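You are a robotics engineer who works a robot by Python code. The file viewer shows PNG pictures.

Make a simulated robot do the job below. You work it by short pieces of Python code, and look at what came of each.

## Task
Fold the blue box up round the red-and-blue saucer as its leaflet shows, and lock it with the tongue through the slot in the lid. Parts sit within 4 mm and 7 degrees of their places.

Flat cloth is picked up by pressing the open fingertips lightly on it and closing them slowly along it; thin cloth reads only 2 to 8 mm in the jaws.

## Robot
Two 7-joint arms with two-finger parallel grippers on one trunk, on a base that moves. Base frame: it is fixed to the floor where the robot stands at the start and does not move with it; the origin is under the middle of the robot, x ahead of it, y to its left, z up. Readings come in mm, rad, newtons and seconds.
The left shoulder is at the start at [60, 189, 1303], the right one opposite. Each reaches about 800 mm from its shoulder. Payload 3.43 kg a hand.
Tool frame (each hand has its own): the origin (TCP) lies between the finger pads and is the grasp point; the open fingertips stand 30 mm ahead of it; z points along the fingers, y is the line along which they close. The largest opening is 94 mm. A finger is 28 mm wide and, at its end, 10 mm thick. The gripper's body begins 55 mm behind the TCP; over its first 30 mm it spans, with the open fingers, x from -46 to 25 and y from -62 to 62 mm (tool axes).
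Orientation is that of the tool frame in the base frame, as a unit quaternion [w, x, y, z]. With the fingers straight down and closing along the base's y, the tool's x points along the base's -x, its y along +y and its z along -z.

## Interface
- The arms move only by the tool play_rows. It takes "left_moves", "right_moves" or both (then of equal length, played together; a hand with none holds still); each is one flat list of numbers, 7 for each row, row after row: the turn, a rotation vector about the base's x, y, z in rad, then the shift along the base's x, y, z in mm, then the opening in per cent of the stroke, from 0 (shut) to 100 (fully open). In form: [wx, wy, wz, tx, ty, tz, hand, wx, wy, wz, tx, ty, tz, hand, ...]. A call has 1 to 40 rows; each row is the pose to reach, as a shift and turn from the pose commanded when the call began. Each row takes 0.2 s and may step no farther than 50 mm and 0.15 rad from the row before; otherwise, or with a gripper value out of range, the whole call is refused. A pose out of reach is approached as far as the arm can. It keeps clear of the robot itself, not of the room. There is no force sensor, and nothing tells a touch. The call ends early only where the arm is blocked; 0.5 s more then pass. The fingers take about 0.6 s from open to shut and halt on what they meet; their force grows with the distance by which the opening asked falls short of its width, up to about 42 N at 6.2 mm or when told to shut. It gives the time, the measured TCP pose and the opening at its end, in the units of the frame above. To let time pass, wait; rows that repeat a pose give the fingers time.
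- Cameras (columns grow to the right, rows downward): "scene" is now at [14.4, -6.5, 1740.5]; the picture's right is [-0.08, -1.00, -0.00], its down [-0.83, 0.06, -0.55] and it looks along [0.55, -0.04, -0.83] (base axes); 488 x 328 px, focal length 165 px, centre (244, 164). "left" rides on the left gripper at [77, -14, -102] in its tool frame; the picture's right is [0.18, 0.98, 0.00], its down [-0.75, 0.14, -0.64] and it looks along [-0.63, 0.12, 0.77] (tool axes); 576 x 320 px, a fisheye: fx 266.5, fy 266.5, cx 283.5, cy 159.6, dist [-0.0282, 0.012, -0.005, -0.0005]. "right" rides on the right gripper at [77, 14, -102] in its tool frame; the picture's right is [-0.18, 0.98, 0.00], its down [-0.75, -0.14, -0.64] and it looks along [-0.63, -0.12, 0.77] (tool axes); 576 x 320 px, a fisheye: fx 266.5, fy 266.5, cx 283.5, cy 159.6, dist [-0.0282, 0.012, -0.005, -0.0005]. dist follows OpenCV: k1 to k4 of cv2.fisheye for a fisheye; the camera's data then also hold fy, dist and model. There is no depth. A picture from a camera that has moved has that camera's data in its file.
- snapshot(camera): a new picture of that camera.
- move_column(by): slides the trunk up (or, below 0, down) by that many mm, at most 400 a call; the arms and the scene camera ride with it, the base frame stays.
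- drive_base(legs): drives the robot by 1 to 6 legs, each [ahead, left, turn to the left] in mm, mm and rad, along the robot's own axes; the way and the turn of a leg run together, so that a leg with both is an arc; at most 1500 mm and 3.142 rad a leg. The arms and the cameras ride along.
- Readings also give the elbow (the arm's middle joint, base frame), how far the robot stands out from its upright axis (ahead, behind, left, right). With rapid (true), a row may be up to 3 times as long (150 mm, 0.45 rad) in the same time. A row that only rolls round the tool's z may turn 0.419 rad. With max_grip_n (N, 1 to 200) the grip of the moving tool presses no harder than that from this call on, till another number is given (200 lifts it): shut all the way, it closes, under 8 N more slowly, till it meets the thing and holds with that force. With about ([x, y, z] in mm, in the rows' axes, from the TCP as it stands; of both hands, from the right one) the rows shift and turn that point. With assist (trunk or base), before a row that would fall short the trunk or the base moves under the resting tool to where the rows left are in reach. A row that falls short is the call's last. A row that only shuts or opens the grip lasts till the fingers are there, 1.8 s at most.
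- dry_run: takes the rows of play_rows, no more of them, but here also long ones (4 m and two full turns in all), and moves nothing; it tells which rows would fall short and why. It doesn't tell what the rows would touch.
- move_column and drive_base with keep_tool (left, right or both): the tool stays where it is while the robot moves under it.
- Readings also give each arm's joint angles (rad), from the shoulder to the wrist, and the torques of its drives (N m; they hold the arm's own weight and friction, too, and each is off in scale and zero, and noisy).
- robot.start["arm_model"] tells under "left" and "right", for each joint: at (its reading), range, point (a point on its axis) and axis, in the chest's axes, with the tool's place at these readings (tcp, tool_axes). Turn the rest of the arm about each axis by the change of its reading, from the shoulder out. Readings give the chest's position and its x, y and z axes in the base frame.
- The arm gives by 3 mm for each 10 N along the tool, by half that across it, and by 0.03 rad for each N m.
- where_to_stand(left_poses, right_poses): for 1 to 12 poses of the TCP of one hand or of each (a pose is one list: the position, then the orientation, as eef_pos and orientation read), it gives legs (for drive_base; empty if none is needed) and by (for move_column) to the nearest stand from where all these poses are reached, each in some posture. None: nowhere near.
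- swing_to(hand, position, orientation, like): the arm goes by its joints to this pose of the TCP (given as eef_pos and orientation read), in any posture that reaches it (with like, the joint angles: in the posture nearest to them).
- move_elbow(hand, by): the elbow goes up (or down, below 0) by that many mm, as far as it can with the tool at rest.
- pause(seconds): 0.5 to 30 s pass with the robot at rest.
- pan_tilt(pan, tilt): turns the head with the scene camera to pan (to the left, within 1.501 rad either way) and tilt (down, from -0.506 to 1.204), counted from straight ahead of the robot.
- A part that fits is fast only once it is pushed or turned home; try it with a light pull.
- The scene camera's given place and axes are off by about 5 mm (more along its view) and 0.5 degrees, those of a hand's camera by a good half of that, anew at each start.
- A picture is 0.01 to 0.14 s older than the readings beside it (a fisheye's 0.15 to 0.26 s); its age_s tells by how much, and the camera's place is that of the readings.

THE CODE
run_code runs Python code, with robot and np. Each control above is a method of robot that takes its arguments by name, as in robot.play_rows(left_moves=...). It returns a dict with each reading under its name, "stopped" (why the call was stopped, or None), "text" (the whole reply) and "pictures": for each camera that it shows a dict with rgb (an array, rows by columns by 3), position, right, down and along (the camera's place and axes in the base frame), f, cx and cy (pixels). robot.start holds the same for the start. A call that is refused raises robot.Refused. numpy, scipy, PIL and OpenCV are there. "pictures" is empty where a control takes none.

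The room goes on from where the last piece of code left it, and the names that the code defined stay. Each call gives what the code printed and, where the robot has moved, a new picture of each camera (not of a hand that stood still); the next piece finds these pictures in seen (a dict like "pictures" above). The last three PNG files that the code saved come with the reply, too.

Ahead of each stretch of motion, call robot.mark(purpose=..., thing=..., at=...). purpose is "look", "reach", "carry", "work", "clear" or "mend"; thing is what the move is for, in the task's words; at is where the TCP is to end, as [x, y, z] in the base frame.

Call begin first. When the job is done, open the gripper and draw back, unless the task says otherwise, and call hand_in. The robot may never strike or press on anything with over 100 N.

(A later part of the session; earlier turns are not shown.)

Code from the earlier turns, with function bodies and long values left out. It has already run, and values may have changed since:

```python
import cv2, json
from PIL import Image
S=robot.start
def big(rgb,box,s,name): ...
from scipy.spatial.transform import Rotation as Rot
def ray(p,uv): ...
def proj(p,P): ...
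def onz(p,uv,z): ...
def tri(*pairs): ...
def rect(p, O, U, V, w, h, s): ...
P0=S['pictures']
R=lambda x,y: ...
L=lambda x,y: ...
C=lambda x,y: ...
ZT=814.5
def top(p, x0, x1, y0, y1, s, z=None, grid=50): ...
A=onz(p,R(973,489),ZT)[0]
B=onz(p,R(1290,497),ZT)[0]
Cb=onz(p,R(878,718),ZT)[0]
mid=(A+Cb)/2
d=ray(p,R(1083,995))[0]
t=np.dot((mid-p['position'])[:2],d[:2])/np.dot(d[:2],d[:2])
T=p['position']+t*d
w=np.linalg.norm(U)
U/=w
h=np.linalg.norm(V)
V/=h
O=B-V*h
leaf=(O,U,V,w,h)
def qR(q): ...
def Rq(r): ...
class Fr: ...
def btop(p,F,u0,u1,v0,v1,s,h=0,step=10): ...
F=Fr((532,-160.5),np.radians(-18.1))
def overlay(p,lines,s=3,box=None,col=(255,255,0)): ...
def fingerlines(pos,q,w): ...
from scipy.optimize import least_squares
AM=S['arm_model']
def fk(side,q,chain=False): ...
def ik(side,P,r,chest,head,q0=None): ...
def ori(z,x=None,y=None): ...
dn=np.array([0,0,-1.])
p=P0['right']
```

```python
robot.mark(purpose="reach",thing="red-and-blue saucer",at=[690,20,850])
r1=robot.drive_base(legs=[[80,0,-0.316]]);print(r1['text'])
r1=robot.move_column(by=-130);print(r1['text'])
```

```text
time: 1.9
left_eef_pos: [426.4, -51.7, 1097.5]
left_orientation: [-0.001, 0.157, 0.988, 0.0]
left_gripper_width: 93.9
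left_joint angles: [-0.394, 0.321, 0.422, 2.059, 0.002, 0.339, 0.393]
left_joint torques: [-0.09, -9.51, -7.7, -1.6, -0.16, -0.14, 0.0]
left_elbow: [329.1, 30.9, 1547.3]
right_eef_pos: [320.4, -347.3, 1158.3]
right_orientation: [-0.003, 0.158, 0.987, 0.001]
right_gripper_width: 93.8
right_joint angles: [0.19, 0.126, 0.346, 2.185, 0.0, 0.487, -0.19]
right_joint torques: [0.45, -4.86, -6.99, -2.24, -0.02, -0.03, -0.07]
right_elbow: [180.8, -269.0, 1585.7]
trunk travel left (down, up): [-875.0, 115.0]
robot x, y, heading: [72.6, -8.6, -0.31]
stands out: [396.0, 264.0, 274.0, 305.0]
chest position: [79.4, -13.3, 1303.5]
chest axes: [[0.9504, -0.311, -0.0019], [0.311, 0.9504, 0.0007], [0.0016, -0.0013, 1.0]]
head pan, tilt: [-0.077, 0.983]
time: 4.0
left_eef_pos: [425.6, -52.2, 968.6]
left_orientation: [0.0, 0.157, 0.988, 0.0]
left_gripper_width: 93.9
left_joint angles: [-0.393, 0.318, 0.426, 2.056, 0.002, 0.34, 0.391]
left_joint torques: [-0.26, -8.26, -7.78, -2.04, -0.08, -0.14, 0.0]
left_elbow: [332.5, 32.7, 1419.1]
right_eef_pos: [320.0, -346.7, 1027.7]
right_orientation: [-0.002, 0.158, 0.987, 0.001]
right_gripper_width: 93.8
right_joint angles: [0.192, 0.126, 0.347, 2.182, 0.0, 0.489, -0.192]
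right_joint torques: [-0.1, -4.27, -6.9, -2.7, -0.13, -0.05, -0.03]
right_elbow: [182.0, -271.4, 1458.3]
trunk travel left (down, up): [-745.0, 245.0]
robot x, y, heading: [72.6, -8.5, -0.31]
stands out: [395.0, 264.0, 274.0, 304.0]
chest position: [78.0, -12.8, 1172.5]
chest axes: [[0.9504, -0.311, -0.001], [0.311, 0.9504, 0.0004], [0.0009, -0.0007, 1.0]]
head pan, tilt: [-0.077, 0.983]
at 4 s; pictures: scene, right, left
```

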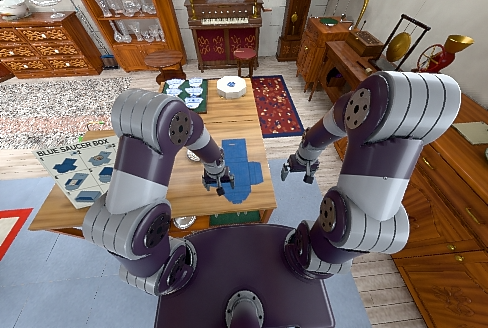

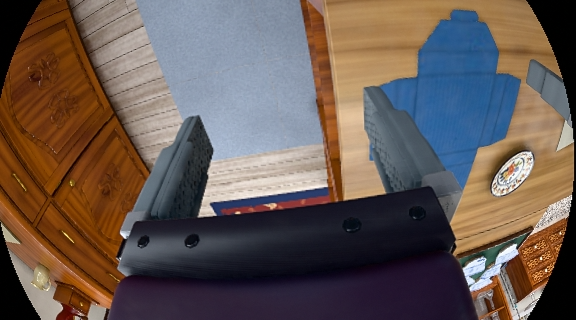

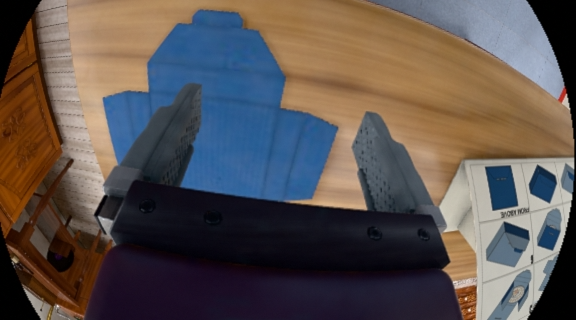

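```python
P1=dict(seen)
Image.fromarray(np.hstack([btop(P1['left'],F,-190,110,-170,170,2.5),btop(P1['right'],F,-190,110,-170,170,2.5)])).save('a.png')
big(P1['right']['rgb'],(470,130,560,215),10,'b.png')
big(P1['scene']['rgb'],(25,120,145,220),9,'c.png')
```

```text
at 4 s; pictures: a.png, b.png, c.png
```

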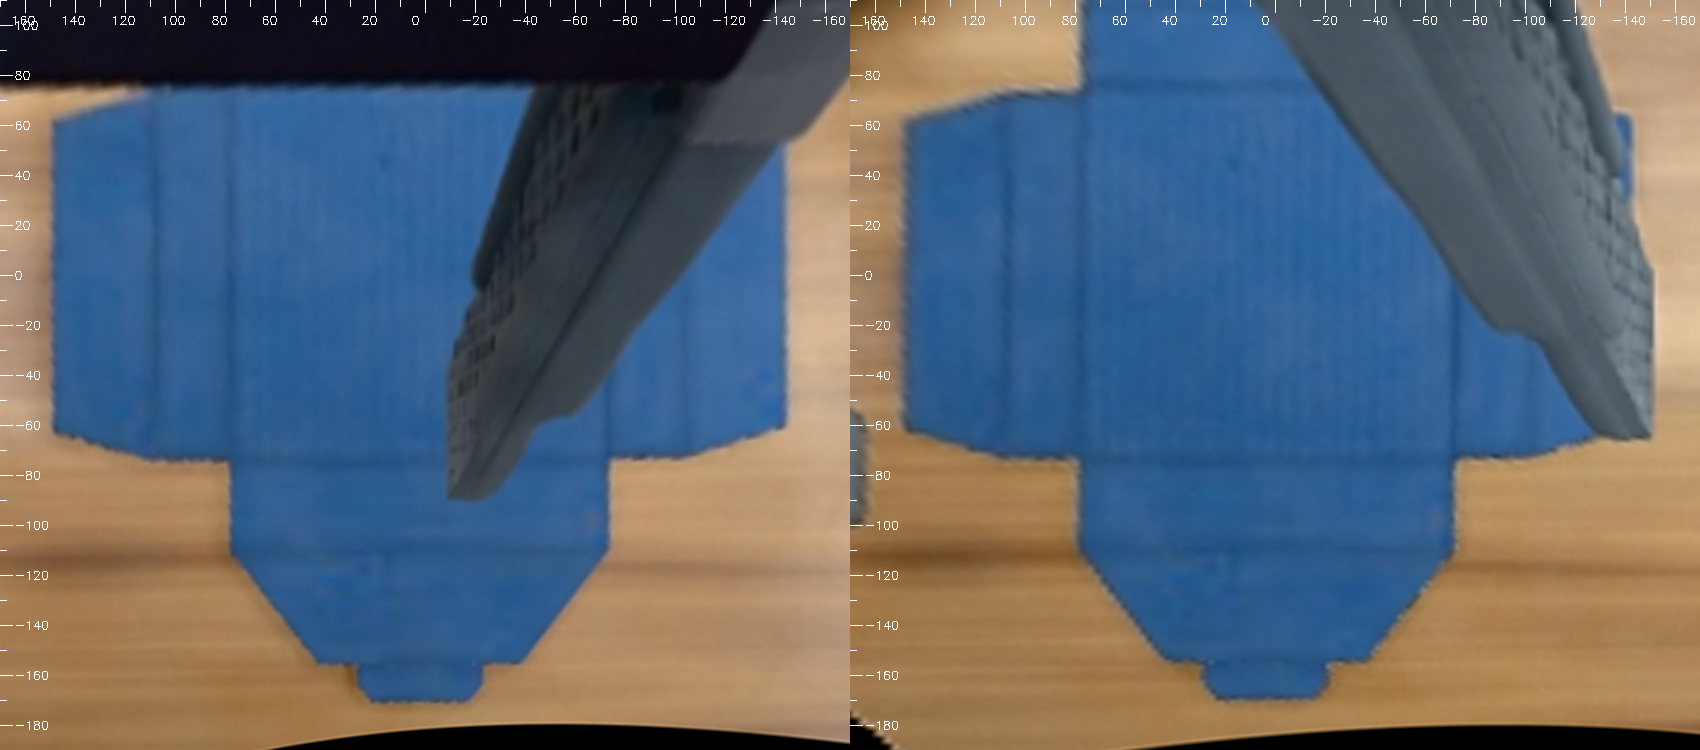

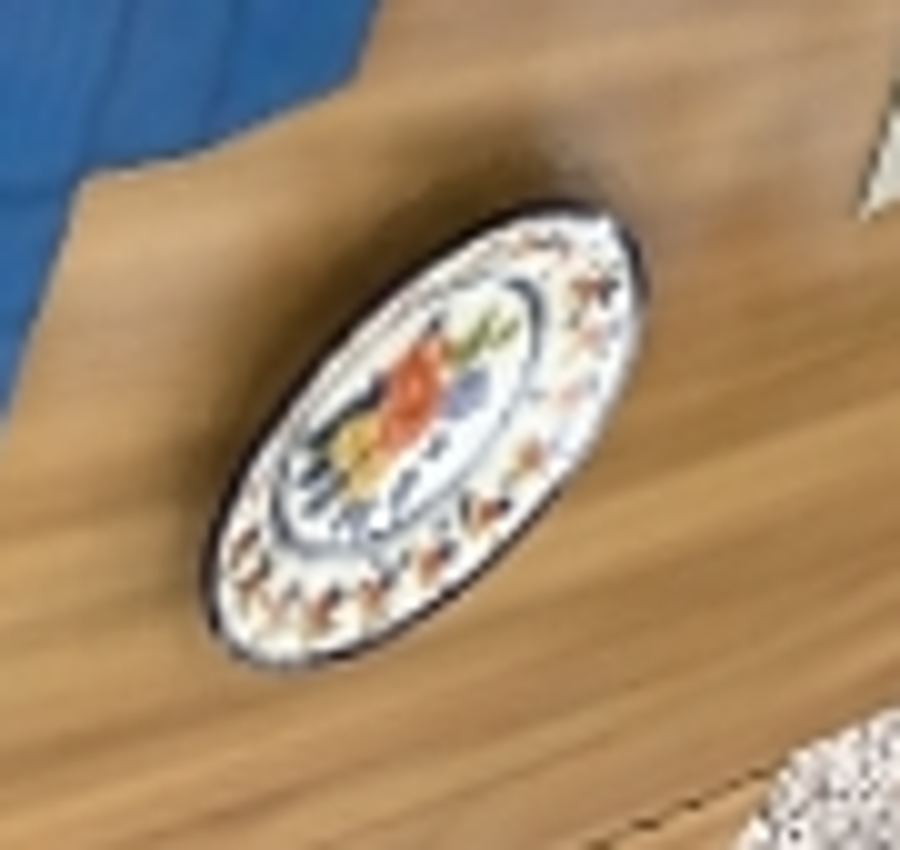

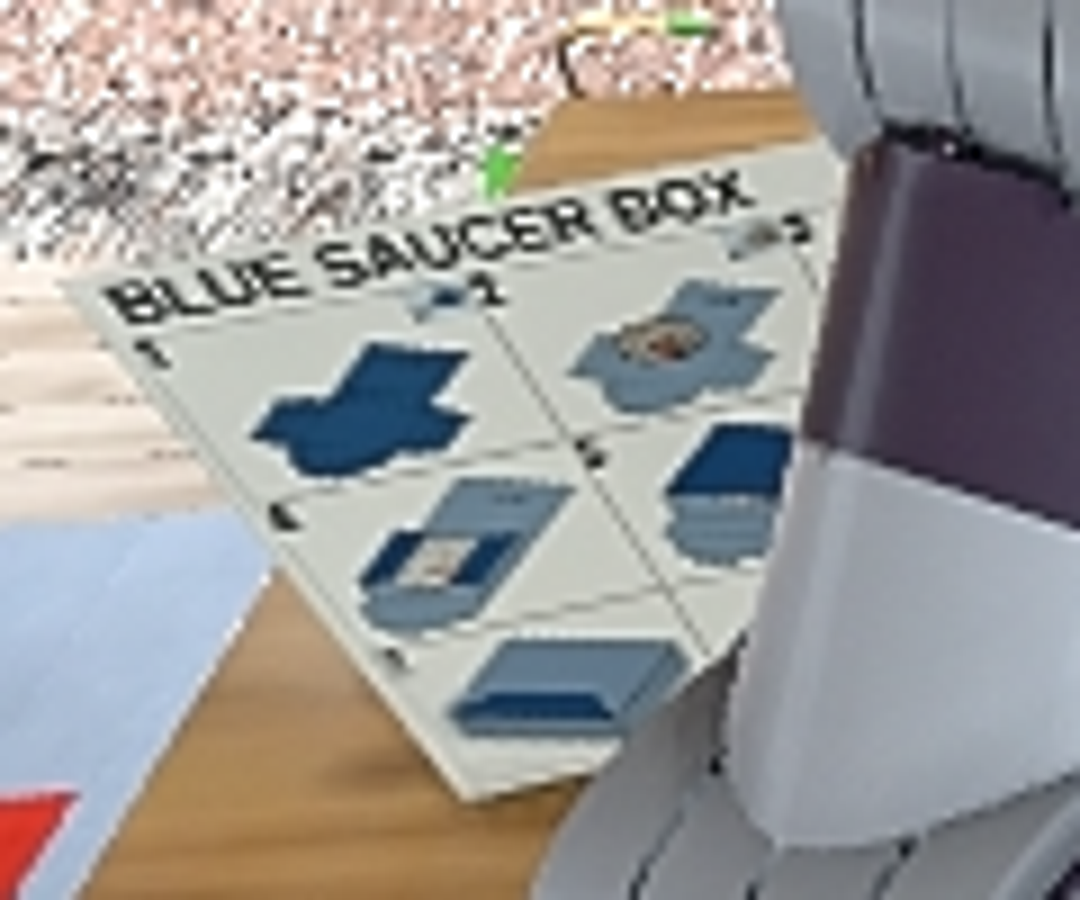

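```python
F=Fr(F.W((0,2.3,0)),F.a)
def Z(box,s): return lambda x,y:((x+.5)/s+box[0]-.5,(y+.5)/s+box[1]-.5)
z_=Z((470,130),10)
rimR=[z_(*a) for a in [(570,203),(620,215),(645,290),(622,395),(560,490),(480,578),(400,635),(300,670),(230,655),(200,590),(215,490),(290,380),(380,295),(480,228)]]
rimS=[C(*a) for a in [(457,533),(520,486),(579,533),(518,580),(475,500),(562,500),(562,566),(475,566)]]
def circ(P):
    A=np.c_[2*P[:,:2],np.ones(len(P))];s=np.linalg.lstsq(A,(P[:,:2]**2).sum(1),rcond=None)[0]
    r=np.sqrt(s[2]+s[0]**2+s[1]**2);return s[:2],r,np.std(np.linalg.norm(P[:,:2]-s[:2],axis=1))
for h in (15,20,25,30):
    print(h,circ(F.B(onz(P1['right'],rimR,ZT+h))),circ(F.B(onz(P0['scene'],rimS,ZT+h))))

from scipy.spatial.transform import Slerp
cmd={s:[np.array(r1[s+'_eef_pos'],float),qR(r1[s+'_orientation']),100.] for s in('left','right')}
last=r1
def lerp(a,b,t):
    return [a[0]+(b[0]-a[0])*t, Rot.from_rotvec((b[1]*a[1].inv()).as_rotvec()*t)*a[1], a[2]+(b[2]-a[2])*t]
def seg(a,b,n=None,mm=35,rad=0.12):
    if n is None: n=int(max(1,np.ceil(np.linalg.norm(b[0]-a[0])/mm),np.ceil((b[1]*a[1].inv()).magnitude()/rad)))
    return [lerp(a,b,(i+1)/n) for i in range(n)]
def path(side,*ws,**k):
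    out=[];a=cmd[side]
    for w in ws:
        out+=seg(a,w,**k);a=w
    return out
def rows(side,ps):
    a=cmd[side];o=[]
    for p_ in ps: o+=list((p_[1]*a[1].inv()).as_rotvec())+list(p_[0]-a[0])+[float(np.clip(p_[2],0,100))]
    return [float(x) for x in o]
def pad(l,r):
    n=max(len(l),len(r));return l+[l[-1]]*(n-len(l)),r+[r[-1]]*(n-len(r))
def report(r,sides=('left','right')):
    for s in sides:
        P=np.array(r[s+'_eef_pos']);e=(qR(r[s+'_orientation'])*cmd[s][1].inv()).as_rotvec()
        print(s,'box',F.B(P),'err',F.B(P)-F.B(cmd[s][0]),'rot err deg',np.degrees(e@F.M).round(1),'w',r[s+'_gripper_width'],'q',r[s+'_joint angles'],'tq',r[s+'_joint torques'])
def play(left=None,right=None,dry=False,quiet=False,**k):
    global last
    if left and right: left,right=pad(left,right)
    a={}
    if left:a['left_moves']=rows('left',left)
    if right:a['right_moves']=rows('right',right)
    if dry:
        r=robot.dry_run(**a);print(r['text']);return r
    r=robot.play_rows(**a,**k);last=r
    if left:cmd['left']=list(left[-1])
    if right:cmd['right']=list(right[-1])
    if r['stopped']: print('STOPPED',r['stopped']);print(r['text'])
    if not quiet: report(r,[s for s,x in(('left',left),('right',right)) if x])
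    return r
def BP(P,z,x=None,y=None,g=0,tip=False):
    r=ori(F.D(z),x=None if x is None else F.D(x),y=None if y is None else F.D(y))
    W=F.W(P)
    if tip is not False: W=W-r.apply(np.array((0,0,30.) if tip is True else tip,float))
    return [W,r,float(g)]
def snap(c): return robot.snapshot(camera=c)['pictures'][c]
print(F.B(cmd['left'][0]),F.B(cmd['right'][0]),F.B(r1['chest position']))
print(F.B(A),F.B(B),F.B(Cb),F.B(T))
```

```text
15 (array([159.5, 206.6]), np.float64(70.14001323163389), np.float64(1.5244954976578742)) (array([165.6, 214.4]), np.float64(71.59045400434168), np.float64(0.7775224509295006))
20 (array([153.2, 199.3]), np.float64(68.96631823110468), np.float64(1.4989851981655942)) (array([161.7, 213.1]), np.float64(71.19753164427455), np.float64(0.7732550390144192))
25 (array([146.8, 192. ]), np.float64(67.79262323057539), np.float64(1.473474898673339)) (array([157.9, 211.9]), np.float64(70.80460928420649), np.float64(0.7689876270993163))
30 (array([140.5, 184.7]), np.float64(66.61892823004622), np.float64(1.4479645991810566)) (array([154. , 210.6]), np.float64(70.41168692413818), np.float64(0.7647202151842414))
[-134.8   67.6  154.1] [-143.7 -245.1  213.2] [-477.4   -3.   358. ]
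[-51.3 357.    0. ] [-136.6  767.3    0. ] [135.3 392.1   0. ] [ 73.6 355.1 276.9]
at 4 s; pictures: none, as the robot has not moved
```

```python
O,U,V,w,h=leaf
Image.fromarray(rect(P1['left'],O+U*100-V*10,U,V,w-80,h+20,4)).save('a.png')
Image.fromarray(btop(P1['right'],F,80,240,127,287,5,h=10)).save('b.png')
```

```text
at 4 s; pictures: a.png, b.png
```

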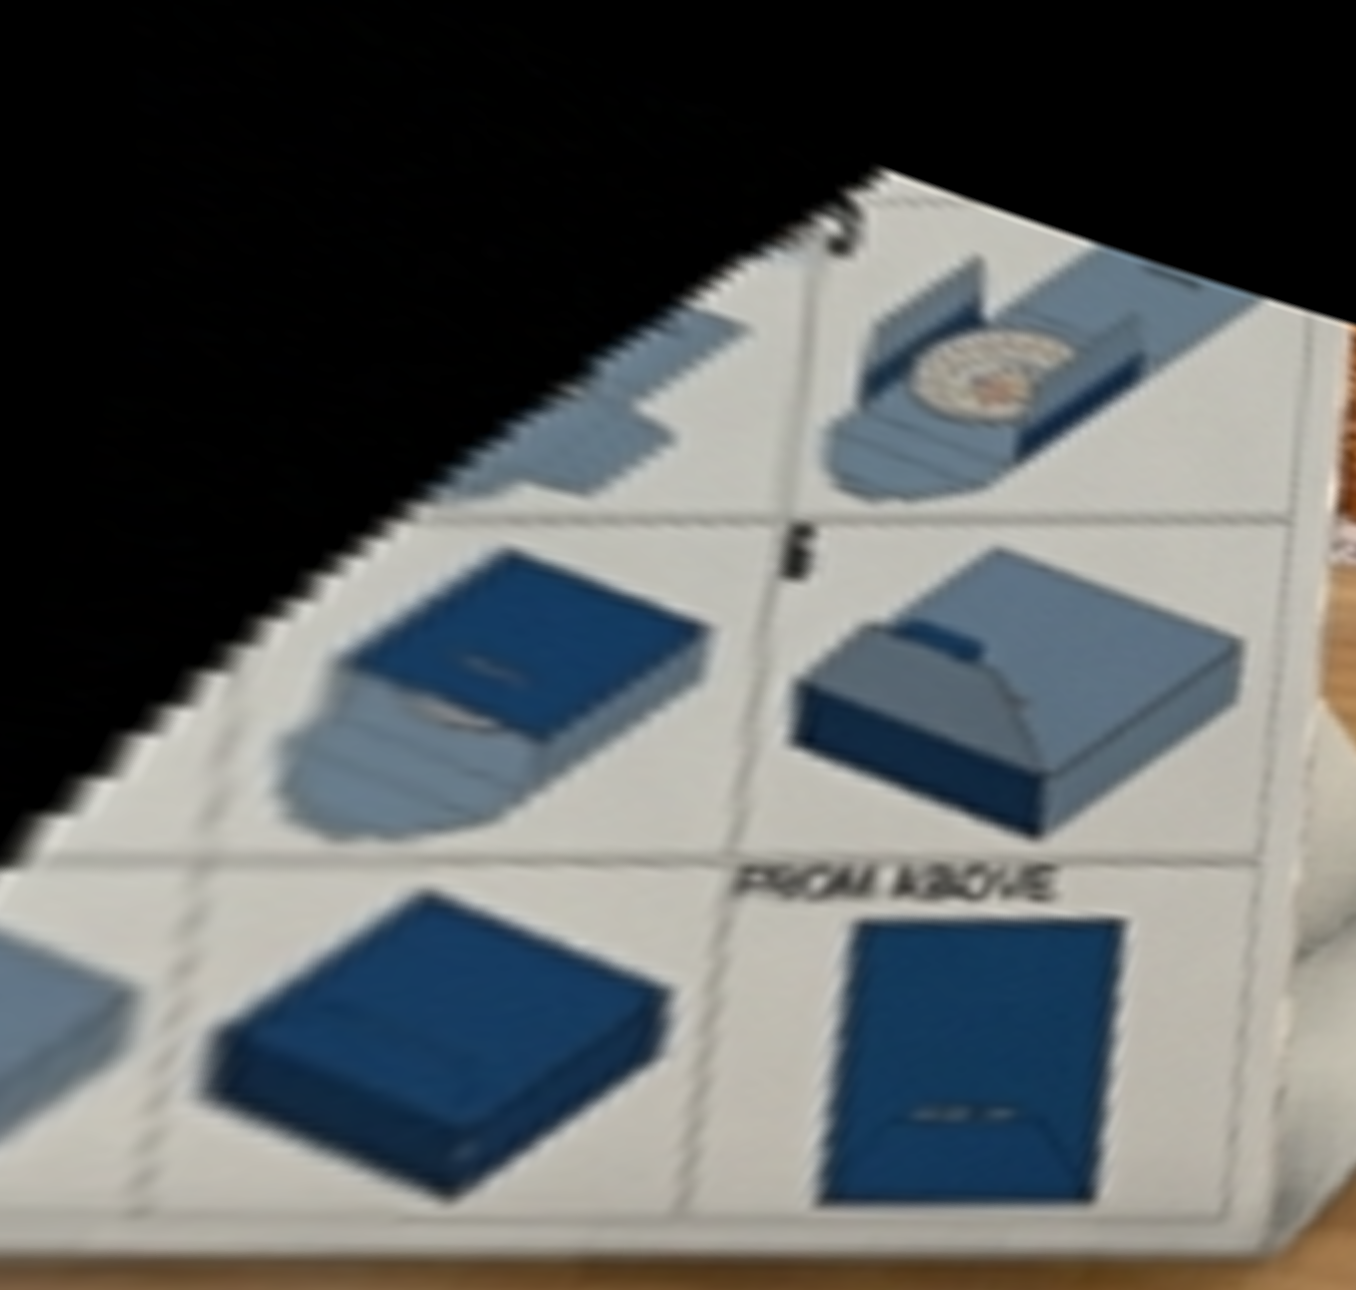

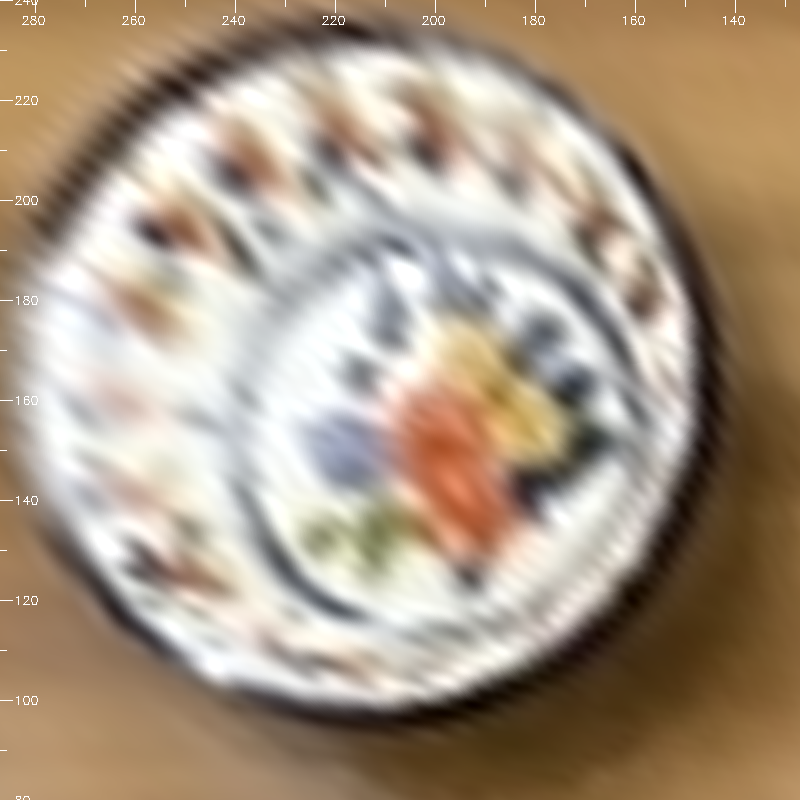

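```python
def pz(deg,head=0): 
    a=np.radians(deg);b=np.radians(head);return (np.cos(a)*np.cos(b),np.cos(a)*np.sin(b),-np.sin(a))
def chk(side,ps,every=1):
    q=np.array(last[side+'_joint angles']);ch=np.array(last['chest position']);hd=last['robot x, y, heading'][2]
    for i,p_ in enumerate(ps):
        q,e=ik(side,p_[0],p_[1],ch,hd,q)
        if i%every==0 or i==len(ps)-1 or e>1: print(side,i,round(e,1),np.round(q,2).tolist())
pre=BP((10,207,90),pz(42),x=(0,-1,0),g=100)
pl=path('left',pre)
chk('left',pl,3);play(left=pl,dry=True)
robot.mark(purpose="reach",thing="red-and-blue saucer",at=list(F.W((75,207,25))))
play(left=pl)
```

```text
left 0 0.0 [-0.35, 0.32, 0.45, 2.05, 0.09, 0.27, 0.35]
left 3 0.0 [-0.2, 0.07, 0.91, 1.81, 0.64, 0.16, -0.03]
left 6 0.0 [-0.07, -0.27, 1.49, 1.43, 1.02, 0.18, -0.21]
left 9 0.0 [0.01, -0.25, 1.62, 1.32, 2.2, 0.2, -1.17]
left 12 0.0 [0.06, -0.1, 1.62, 1.26, 2.82, 0.39, -1.52]
left 13 5.9 [0.09, -0.04, 1.62, 1.21, 2.82, 0.45, -1.45]
left 14 12.3 [0.12, 0.02, 1.62, 1.16, 2.82, 0.49, -1.37]
left hand would fall short: row 15 (row 15: joint 3, 5 at its end (1 is at the shoulder); short by 13.0 mm and 0.122 rad; another posture of the arm reaches the last pose; with assist the robot looks for a place from which the rows are in reach)
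left box [ -0.6 200.8  92.5] err [-10.6  -6.2   2.5] rot err deg [ 2.1  2.9 -6. ] w 93.9 q [0.091, -0.082, 1.679, 1.178, 2.861, 0.428, -1.478] tq [0.24, -7.88, -9.52, -2.7, 0.06, 0.82, -0.05]
at 8 s; pictures: scene, left
```

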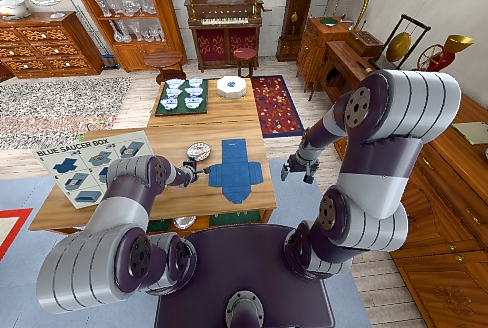

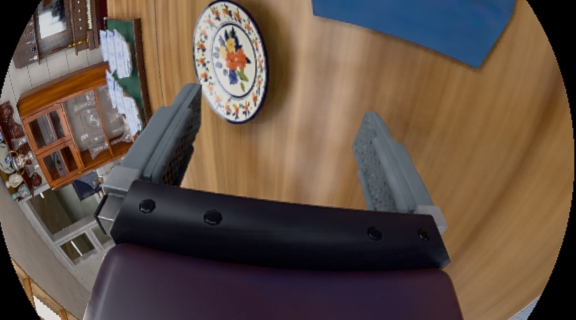

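```python
cmd['left']=[np.array(last['left_eef_pos']),qR(last['left_orientation']),100.]
PL2=snap('left');PS2=snap('scene')
big(PL2['rgb'],(170,0,300,135),8,'a.png')
Image.fromarray(btop(PL2,F,70,250,117,297,5,h=15)).save('b.png')
big(PS2['rgb'],(175,125,275,215),10,'c.png')
print(F.B(PL2['position']))
```

```text
[-70.2 128.2 171.3]
at 8 s; pictures: a.png, b.png, c.png
```

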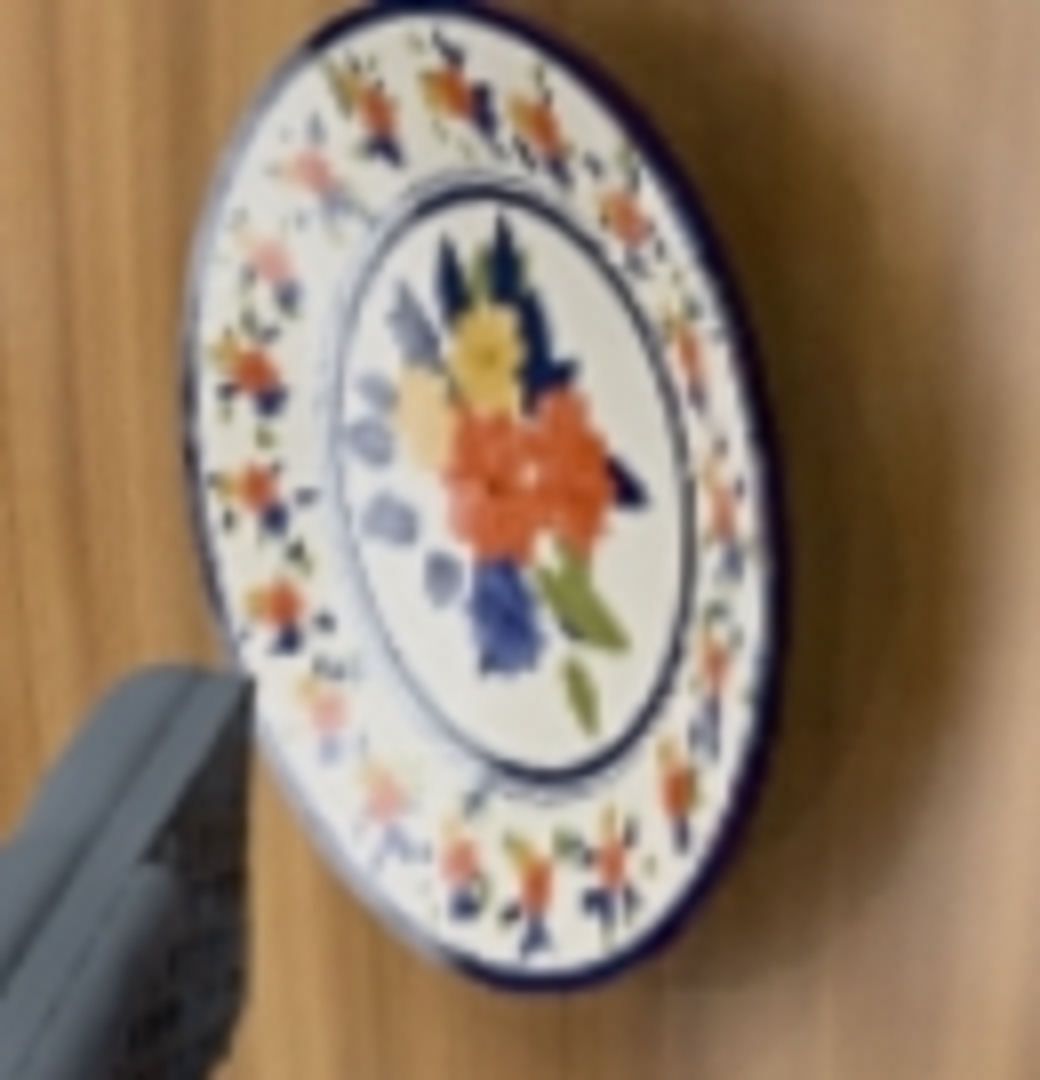

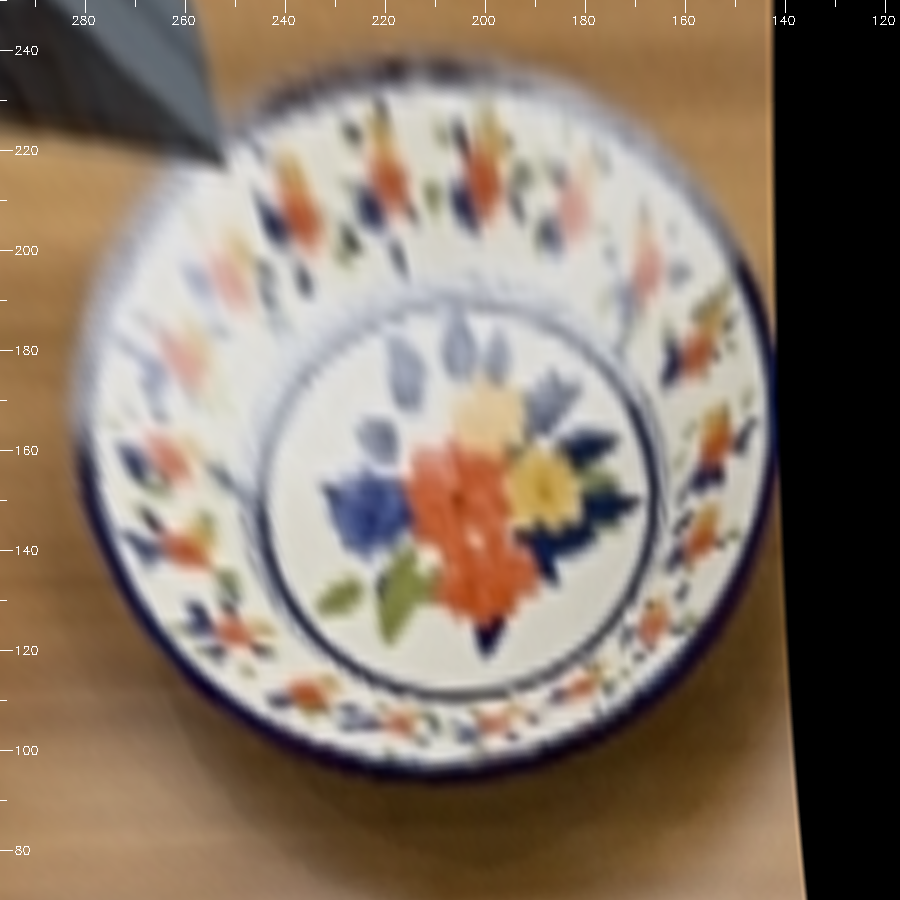

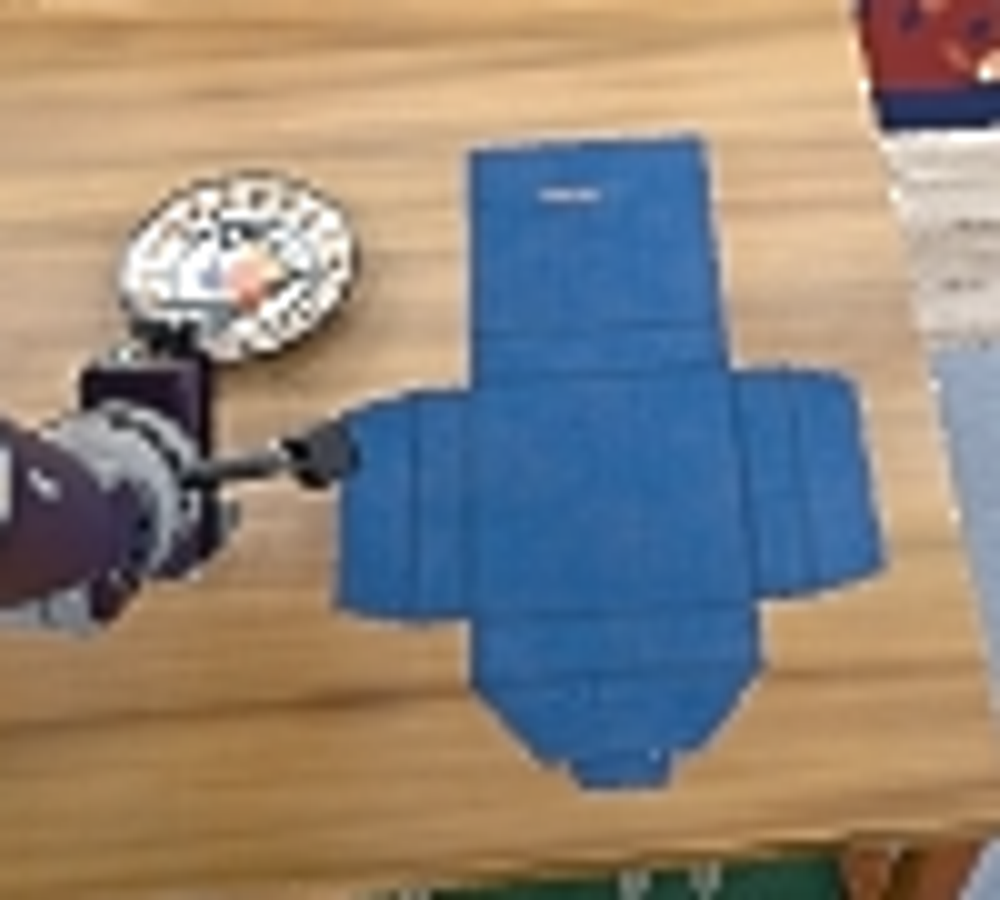

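```python
from scipy.ndimage import map_coordinates
def corr(p,e):
    # e: 3 shift (camera axes, mm), 3 rot (camera axes, rad)
    M=np.array([p['right'],p['down'],p['along']]).T
    uu,ss,vv=np.linalg.svd(M);M=uu@vv
    M2=M@Rot.from_rotvec(e[3:]).as_matrix()
    q=dict(p);q['position']=p['position']+M@e[:3];q['right'],q['down'],q['along']=M2.T;return q
def outline(d):
    w0,hl,c2,fe,fl,le,fs,fend,fw,te=d
    h=[((le,0),(le,w0)),((le,w0),(hl+3,w0)),((hl,w0+3),(hl,c2)),((hl,c2),(fl,fe)),((fl,fe),(-fl,fe)),((-fl,fe),(-hl,c2)),((-hl,c2),(-hl,w0+3)),((-hl-3,w0),(-fs,w0)),((-fs,w0),(-fend,fw)),((-fend,fw),(-fend,28)),((-te,18),(-te,0))]
    return np.array(h+[((b[0],-b[1]),(a[0],-a[1])) for a,b in h],float)
d0=np.array([75.5,73,106,146.5,62,255,110,155,41,171])
def modelpts(d,Fb,t,cam,idx,tt):
    sg=outline(d)[idx];P=sg[:,0]+(sg[:,1]-sg[:,0])*tt[:,None];T_=sg[:,1]-sg[:,0];T_/=np.linalg.norm(T_,axis=1)[:,None]
    N=np.c_[T_[:,1],-T_[:,0]]
    cb=Fb.B(cam)[:2];facing=((cb-P)*N).sum(1)>0
    P3=np.c_[P,np.where(facing,0,t)]
    return Fb.W(P3),Fb.D(np.c_[T_,0*tt]),Fb.D(np.c_[N,0*tt])
def findedges(p,Fb,d,t,rng=4):
    sg=outline(d);idx=[];tt=[]
    for i,s in enumerate(sg):
        Ls=np.linalg.norm(s[1]-s[0]);n=max(1,int(Ls/7))
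        for k in range(n): idx.append(i);tt.append((3+(Ls-6)*(k+.5)/n)/Ls)
    idx=np.array(idx);tt=np.array(tt)
    P,T_,N=modelpts(d,Fb,t,p['position'],idx,tt)
    uv=proj(p,P);tg=proj(p,P+T_)-uv;tg/=np.linalg.norm(tg,axis=1)[:,None];n=np.c_[tg[:,1],-tg[:,0]]
    n*=np.sign(((proj(p,P+N)-uv)*n).sum(1))[:,None]
    im=p['rgb'].astype(float);H,W=im.shape[:2];ss=np.arange(-rng,rng+.01,.25);keep=[];obs=[]
    for j in range(len(P)):
        q=uv[j]+ss[:,None]*n[j]
        if q.min()<1 or q[:,0].max()>W-2 or q[:,1].max()>H-2: continue
        c=np.array([map_coordinates(im[...,k],[q[:,1],q[:,0]],order=1) for k in range(3)]).T
        a=c[:3].mean(0);b=c[-3:].mean(0)
        if not(a[2]-a[0]>45 and b[0]-b[2]>35): continue
        f=c[:,0];m=(a[0]+b[0])/2;k=np.where((f[:-1]<m)&(f[1:]>=m))[0]
        if len(k)!=1: continue
        k=k[0];s=ss[k]+.25*(m-f[k])/(f[k+1]-f[k]);keep.append(j);obs.append(uv[j]+s*n[j])
    return idx[keep],tt[keep],np.array(obs).reshape(-1,2),n[keep]
pics=[('right',P0['right'],0),('left',P0['left'],0),('scene',P0['scene'],0),('right',P1['right'],1),('left',P1['left'],1),('scene',P1['scene'],1),('left',PL2,1),('scene',PS2,1)]
names=['left','right','scene']
def unpack(x,n):
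    return dict(E={k:x[6*i:6*i+6] for i,k in enumerate(names)},pose=x[18:22],d=x[22:32],t=x[32],odo=x[33:36],pe=x[36:36+6*n].reshape(n,6))
def calib(pics,x=None,extra=None):
    n=len(pics)
    x0=np.r_[np.zeros(18),F.c,F.a,d0,1.8,np.zeros(3),np.zeros(6*n)]
    sig=np.r_[np.tile([2,2,2,.004,.004,.004],2),[4,4,6,.008,.008,.008],[30,30,30,.1],np.ones(10)*3,.7,[1,1,.001],np.tile([.5,.5,.5,.0012,.0012,.0012],n)]
    x=x0.copy() if x is None else np.r_[x,np.zeros(len(x0)-len(x))]
    def cams(u): return [corr(p,u['E'][k]+u['pe'][i]) for i,(k,p,g) in enumerate(pics)]
    def fb(u,g): 
        o=u['odo']*(g==0);return Fr(u['pose'][:2]+o[:2],u['pose'][3]+o[2],u['pose'][2])
    for it in range(3):
        u=unpack(x,n);obs=[findedges(c,fb(u,pics[i][2]),u['d'],u['t'],4 if it else 6) for i,c in enumerate(cams(u))]
        def f(y,det=False):
            u=unpack(x0+y*sig,n);o=[]
            for i,c in enumerate(cams(u)):
                idx,tt,ob,nn=obs[i]
                if len(idx)==0: o.append(np.zeros(0));continue
                P,_,_=modelpts(u['d'],fb(u,pics[i][2]),u['t'],c['position'],idx,tt)
                o.append(((proj(c,P)-ob)*nn).sum(1)/.5)
            if det: return o
            return np.concatenate(o+[y]+([extra(u)] if extra else []))
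        s=least_squares(f,(x-x0)/sig,loss='soft_l1',f_scale=1.5);x=x0+s.x*sig
    print([(len(o),round(float(np.std(o)*.5),2)) for o in f(s.x,True) if len(o)])
    sd=np.sqrt(np.diag(np.linalg.inv(s.jac.T@s.jac)))*sig
    return x,unpack(x,n),unpack(sd,n)
# fingertip corners seen by each hand camera (open 94)
zr=Z((110,60),4);zl=Z((90,60),4)
fobs={'right':[((14,47,30),zr(1013,108)),((-14,47,30),zr(1016,278)),((14,-47,30),zr(358,220)),((-14,-47,30),zr(415,365))],
      'left':[((14,-47,30),zl(446,99)),((14,47,30),zl(1100,205)),((-14,47,30),zl(1043,362))]}
def extra(u):
    o=[]
    for k in fobs:
        c=corr(P0[k],u['E'][k])
        for P,uv in fobs[k]: o+=list((proj(c,np.array(S[k+'_eef_pos'])+qR(S[k+'_orientation']).apply(np.array(P,float)))[0]-uv)/1.2)
    return np.array(o)
xc,uc,sc=calib(pics,extra=extra)
np.set_printoptions(precision=2)
for k in names: print(k,uc['E'][k][:3],np.degrees(uc['E'][k][3:]))
print(uc['pose'],np.degrees(uc['pose'][3]),sc['pose']);print(uc['d'],uc['t'],sc['t'],uc['odo']);print(extra(uc))
```

```text
[(135, 0.19), (107, 0.15), (162, 0.43), (89, 0.13), (83, 0.16), (116, 0.17), (25, 0.28), (164, 0.13)]
left [ 0.14 -1.18 -0.34] [-0.37  0.12  0.06]
right [ 0.21 -2.06  0.68] [-0.29  0.49  0.03]
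scene [ 1.19  1.23 13.75] [-0.15  0.07  0.02]
[ 531.54 -155.73  818.06   -0.31] -17.88201284364996 [0.92 0.49 1.25 0.  ]
[ 74.69  73.34 104.44 144.75  61.59 253.   109.66 154.37  39.56 169.35] 1.0344426055507865 0.5291332953475125 [-0.03 -0.38 -0.  ]
[ 0.16  0.42  0.16 -0.16 -0.43 -0.33  0.43  0.39  0.38  0.68  0.08  0.88
 -0.59 -1.03]
at 8 s; pictures: none, as the robot has not moved
```

```python
def setcal(u):
    global E,F,ZT,DD
    E=u['E'];ZT=u['pose'][2];F=Fr(u['pose'][:2],u['pose'][3],ZT);DD=u['d']
setcal(uc)
def cc(k,p): return corr(p,E[k])
def snapc(k): 
    p=snap(k);q=cc(k,p);q['raw']=p;return q
cam=[corr(p,uc['E'][k]+uc['pe'][i]) for i,(k,p,g) in enumerate(pics)]
z_=Z((170,0),8)
rimL=[z_(*a) for a in [(300,52),(222,160),(184,300),(181,420),(205,580),(300,812),(380,910),(460,972),(550,993),(650,960),(740,850),(785,700),(792,570),(770,400),(715,245),(630,105),(530,20)]]
ringL=[z_(*a) for a in [(480,190),(400,225),(340,360),(345,520),(400,670),(470,750),(545,778),(630,735),(680,620),(685,470),(650,330),(570,225)]]
z_=Z((470,130),10)
ringR=[z_(*a) for a in [(520,282),(540,330),(520,390),(440,485),(360,540),(300,545),(275,500),(295,430)]]
z_=Z((175,125),10)
rimS2=[z_(*a) for a in [(250,172),(320,195),(358,255),(335,320),(260,360),(120,275),(150,212)]]
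for h in (10,13,16,19,22):
    print(h,[np.r_[c[0],c[1]].round(1).tolist() for c in [circ(F.B(onz(p_,r_,ZT+h))) for p_,r_ in ((cam[6],rimL),(cam[3],rimR),(cam[2],rimS),(cam[7],rimS2))]])
for h in (0,3,6,9):
    print(h,[np.r_[c[0],c[1]].round(1).tolist() for c in [circ(F.B(onz(p_,r_,ZT+h))) for p_,r_ in ((cam[6],ringL),(cam[3],ringR))]])
```

```text
10 [[169.0, 209.4, 71.8], [167.2, 215.5, 72.0], [163.3, 206.7, 70.5], [163.7, 208.5, 71.1]]
13 [[164.5, 207.8, 70.5], [163.4, 211.1, 71.3], [161.0, 205.9, 70.3], [161.3, 207.7, 70.9]]
16 [[160.0, 206.2, 69.1], [159.5, 206.6, 70.6], [158.7, 205.2, 70.0], [158.9, 206.8, 70.6]]
19 [[155.5, 204.6, 67.7], [155.6, 202.1, 69.8], [156.3, 204.4, 69.8], [156.5, 206.0, 70.3]]
22 [[151.0, 203.0, 66.3], [151.7, 197.6, 69.1], [154.0, 203.7, 69.6], [154.1, 205.1, 70.0]]
0 [[167.5, 208.7, 42.2], [164.1, 213.9, 41.8]]
3 [[163.3, 207.2, 41.4], [160.4, 209.6, 41.4]]
6 [[159.1, 205.7, 40.7], [156.6, 205.3, 41.0]]
9 [[154.9, 204.2, 39.9], [152.9, 201.0, 40.6]]
at 8 s; pictures: none, as the robot has not moved
```

```python
SC=np.array([159,206.])
pre=BP((25,206,100),pz(30),x=(0,-1,0),g=100)
ch=np.array(last['chest position']);hd=last['robot x, y, heading'][2]
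qn=np.array(last['left_joint angles'])
qg,e=ik('left',pre[0],pre[1],ch,hd,[0.05,0.3,1.1,1.0,0,-0.3,1.5]);print(qg,e)
Rz=Rot.from_euler('z',hd).as_matrix()
for t in np.linspace(0,1,6):
    P,O_,pts=fk('left',qn+(qg-qn)*t,True);print(F.B(Rz@P+ch),F.B(Rz@pts[5]+ch))
th=np.radians(30)
grasp=BP((100,206,9.7),pz(30),x=(0,-1,0),g=25,tip=(0,11.75,30))
print(F.B(grasp[0]),ik('left',grasp[0],grasp[1],ch,hd,qg))
place=[grasp[0]+F.D((-159,-206,2)),grasp[1],0];print(ik('left',place[0],place[1],ch,hd,qg))
# body extent from hand camera
c=cc('left',P0['left']);r=qR(S['left_orientation']);o=r.inv().apply(c['position']-S['left_eef_pos'])
for uv in [L(252,543),L(1142,648),L(190,700),L(1198,785)]:
    d=r.inv().apply(ray(c,uv)[0]);print(o+d*(-55-o[2])/d[2],o+d*(25-o[0])/d[0])
```

```text
[ 0.07  0.17  1.5   1.29 -0.08 -0.86  1.59] 0.000500279073254532
[  0.57 201.94  89.91] [-144.37  212.19  234.52]
[-56.67 192.15  44.52] [-145.65  210.97  228.24]
[-91.3  232.25  25.91] [-147.09  209.74  221.89]
[-73.79 276.37  37.13] [-148.71  208.5   215.48]
[-18.72 273.86  66.82] [-150.53  207.24  209.  ]
[ 25. 206. 100.] [-152.55  205.96  202.48]
[ 79.89 206.    34.88] (array([ 0.06,  0.62,  1.34,  0.96, -0.07, -0.82,  1.59]), 0.00036944014244109745)
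(array([-0.86,  0.47,  1.46,  1.21,  0.87, -1.04,  1.56]), 0.0013615901805491889)
[ 25.28 -45.97 -55.  ] [ 25.   -46.14 -54.76]
[ 25.42  45.42 -55.  ] [ 25.    45.89 -54.64]
[ -8.11 -64.32 -55.  ] [ 25.   -45.07 -72.55]
[ -7.93  83.09 -55.  ] [ 25.    46.33 -72.49]
at 8 s; pictures: none, as the robot has not moved
```

```python
robot.mark(purpose="mend",thing="left wrist posture before taking the saucer",at=list(F.W((25,206,150))))
up=[cmd['left'][0]+np.array([0,0,60.]),cmd['left'][1],25]
pl=path('left',up)
r=play(left=pl,dry=True)
pre=BP((25,206,150),pz(30),x=(0,-1,0),g=25)
qg,e=ik('left',pre[0],pre[1],ch,hd,qg);q1,e1=ik('left',up[0],up[1],ch,hd,qn);print(qg,e,q1,e1)
for t in np.linspace(0,1,6):
    P,O_,pts=fk('left',q1+(qg-q1)*t,True);print(F.B(Rz@P+ch))
print(r.keys())
```

```text
every row is in reach
[ 0.07 -0.02  1.44  1.45 -0.09 -0.77  1.6 ] 0.00018439538357354688 [ 0.08 -0.26  1.56  1.37  2.78  0.32 -1.39] 0.00039443207382954475
[  2.06 198.66 148.94]
[-45.44 199.81 105.99]
[-70.72 237.79  88.72]
[-54.22 273.53  98.87]
[ -9.39 267.59 124.5 ]
[ 25. 206. 150.]
dict_keys(['stopped', 'text', 'every row is in reach', 'pictures'])
at 8 s; pictures: scene
```

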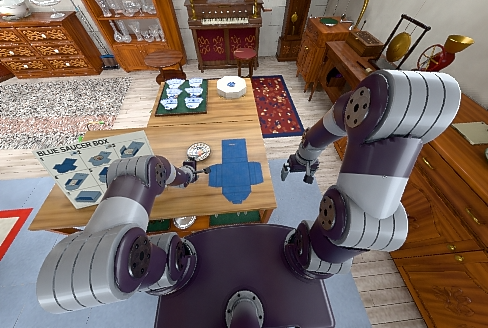

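```python
def go(left=None,right=None,**k):
    if left and right: left,right=pad(left,right)
    a={}
    if left:a['left_moves']=rows('left',left)
    if right:a['right_moves']=rows('right',right)
    d=robot.dry_run(**a)
    if 'every row is in reach' not in d['text'] or 'short' in d['text']:
        print(d['text']);raise RuntimeError('not reachable')
    return play(left,right,**k)
def swing(side,pose,like):
    global last
    r=robot.swing_to(hand=side,position=[float(x) for x in pose[0]],orientation=[float(x) for x in Rq(pose[1])],like=[float(x) for x in like]);last=r
    cmd[side]=[pose[0],pose[1],cmd[side][2]];print(r['stopped']);report(r,[side])
go(left=pl)
swing('left',pre,qg)
```

```text
left box [  3.42 198.68 151.64] err [1.36 0.02 2.7 ] rot err deg [ 0.  -0.4 -0. ] w 23.8 q [0.093, -0.195, 1.45, 1.463, 2.824, 0.379, -1.436] tq [0.03, -6.56, -10.01, -3.38, -0.05, 0.86, 0.02]
None
left box [ 24.49 206.   150.14] err [-0.51  0.    0.14] rot err deg [0.  0.2 0.2] w 23.8 q [0.079, -0.042, 1.471, 1.433, -0.089, -0.766, 1.6] tq [0.7, -8.33, -9.63, -2.08, -0.12, -1.12, 0.0]
at 12 s; pictures: scene, left
```

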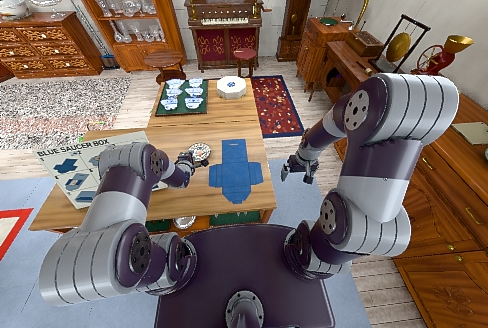

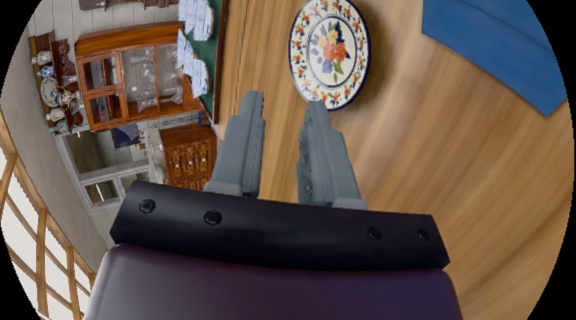

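```python
PL3=snapc('left')
robot.mark(purpose="reach",thing="red-and-blue saucer",at=list(grasp[0]))
near=BP((80,206,15),pz(30),x=(0,-1,0),g=25,tip=(0,11.75,30))
a=BP((74,206,32),pz(30),x=(0,-1,0),g=25,tip=(0,11.75,30))
go(left=path('left',a,mm=28)+seg(a,near,2))
PL4=snapc('left')
def ring(c,r,h,n=48): 
    t=np.linspace(0,2*np.pi,n);return F.W(np.c_[c[0]+r*np.cos(t),c[1]+r*np.sin(t),h+0*t])
Image.fromarray(overlay(PL4,[ring(SC,69.7,16.5),ring(SC,41,5.7)],5,(180,0,420,200))).save('a.png')
Image.fromarray(overlay(PL3,[ring(SC,69.7,16.5),ring(SC,41,5.7)],6,(260,0,420,140))).save('b.png')
```

```text
left box [ 61.17 205.65  38.54] err [ 1.28 -0.35 -1.64] rot err deg [-0.   0.1  0.2] w 23.8 q [0.073, 0.529, 1.438, 0.983, -0.077, -0.855, 1.588] tq [0.01, -10.59, -8.62, -2.5, 0.05, -1.08, -0.07]
at 14 s; pictures: scene, left, a.png, b.png
```

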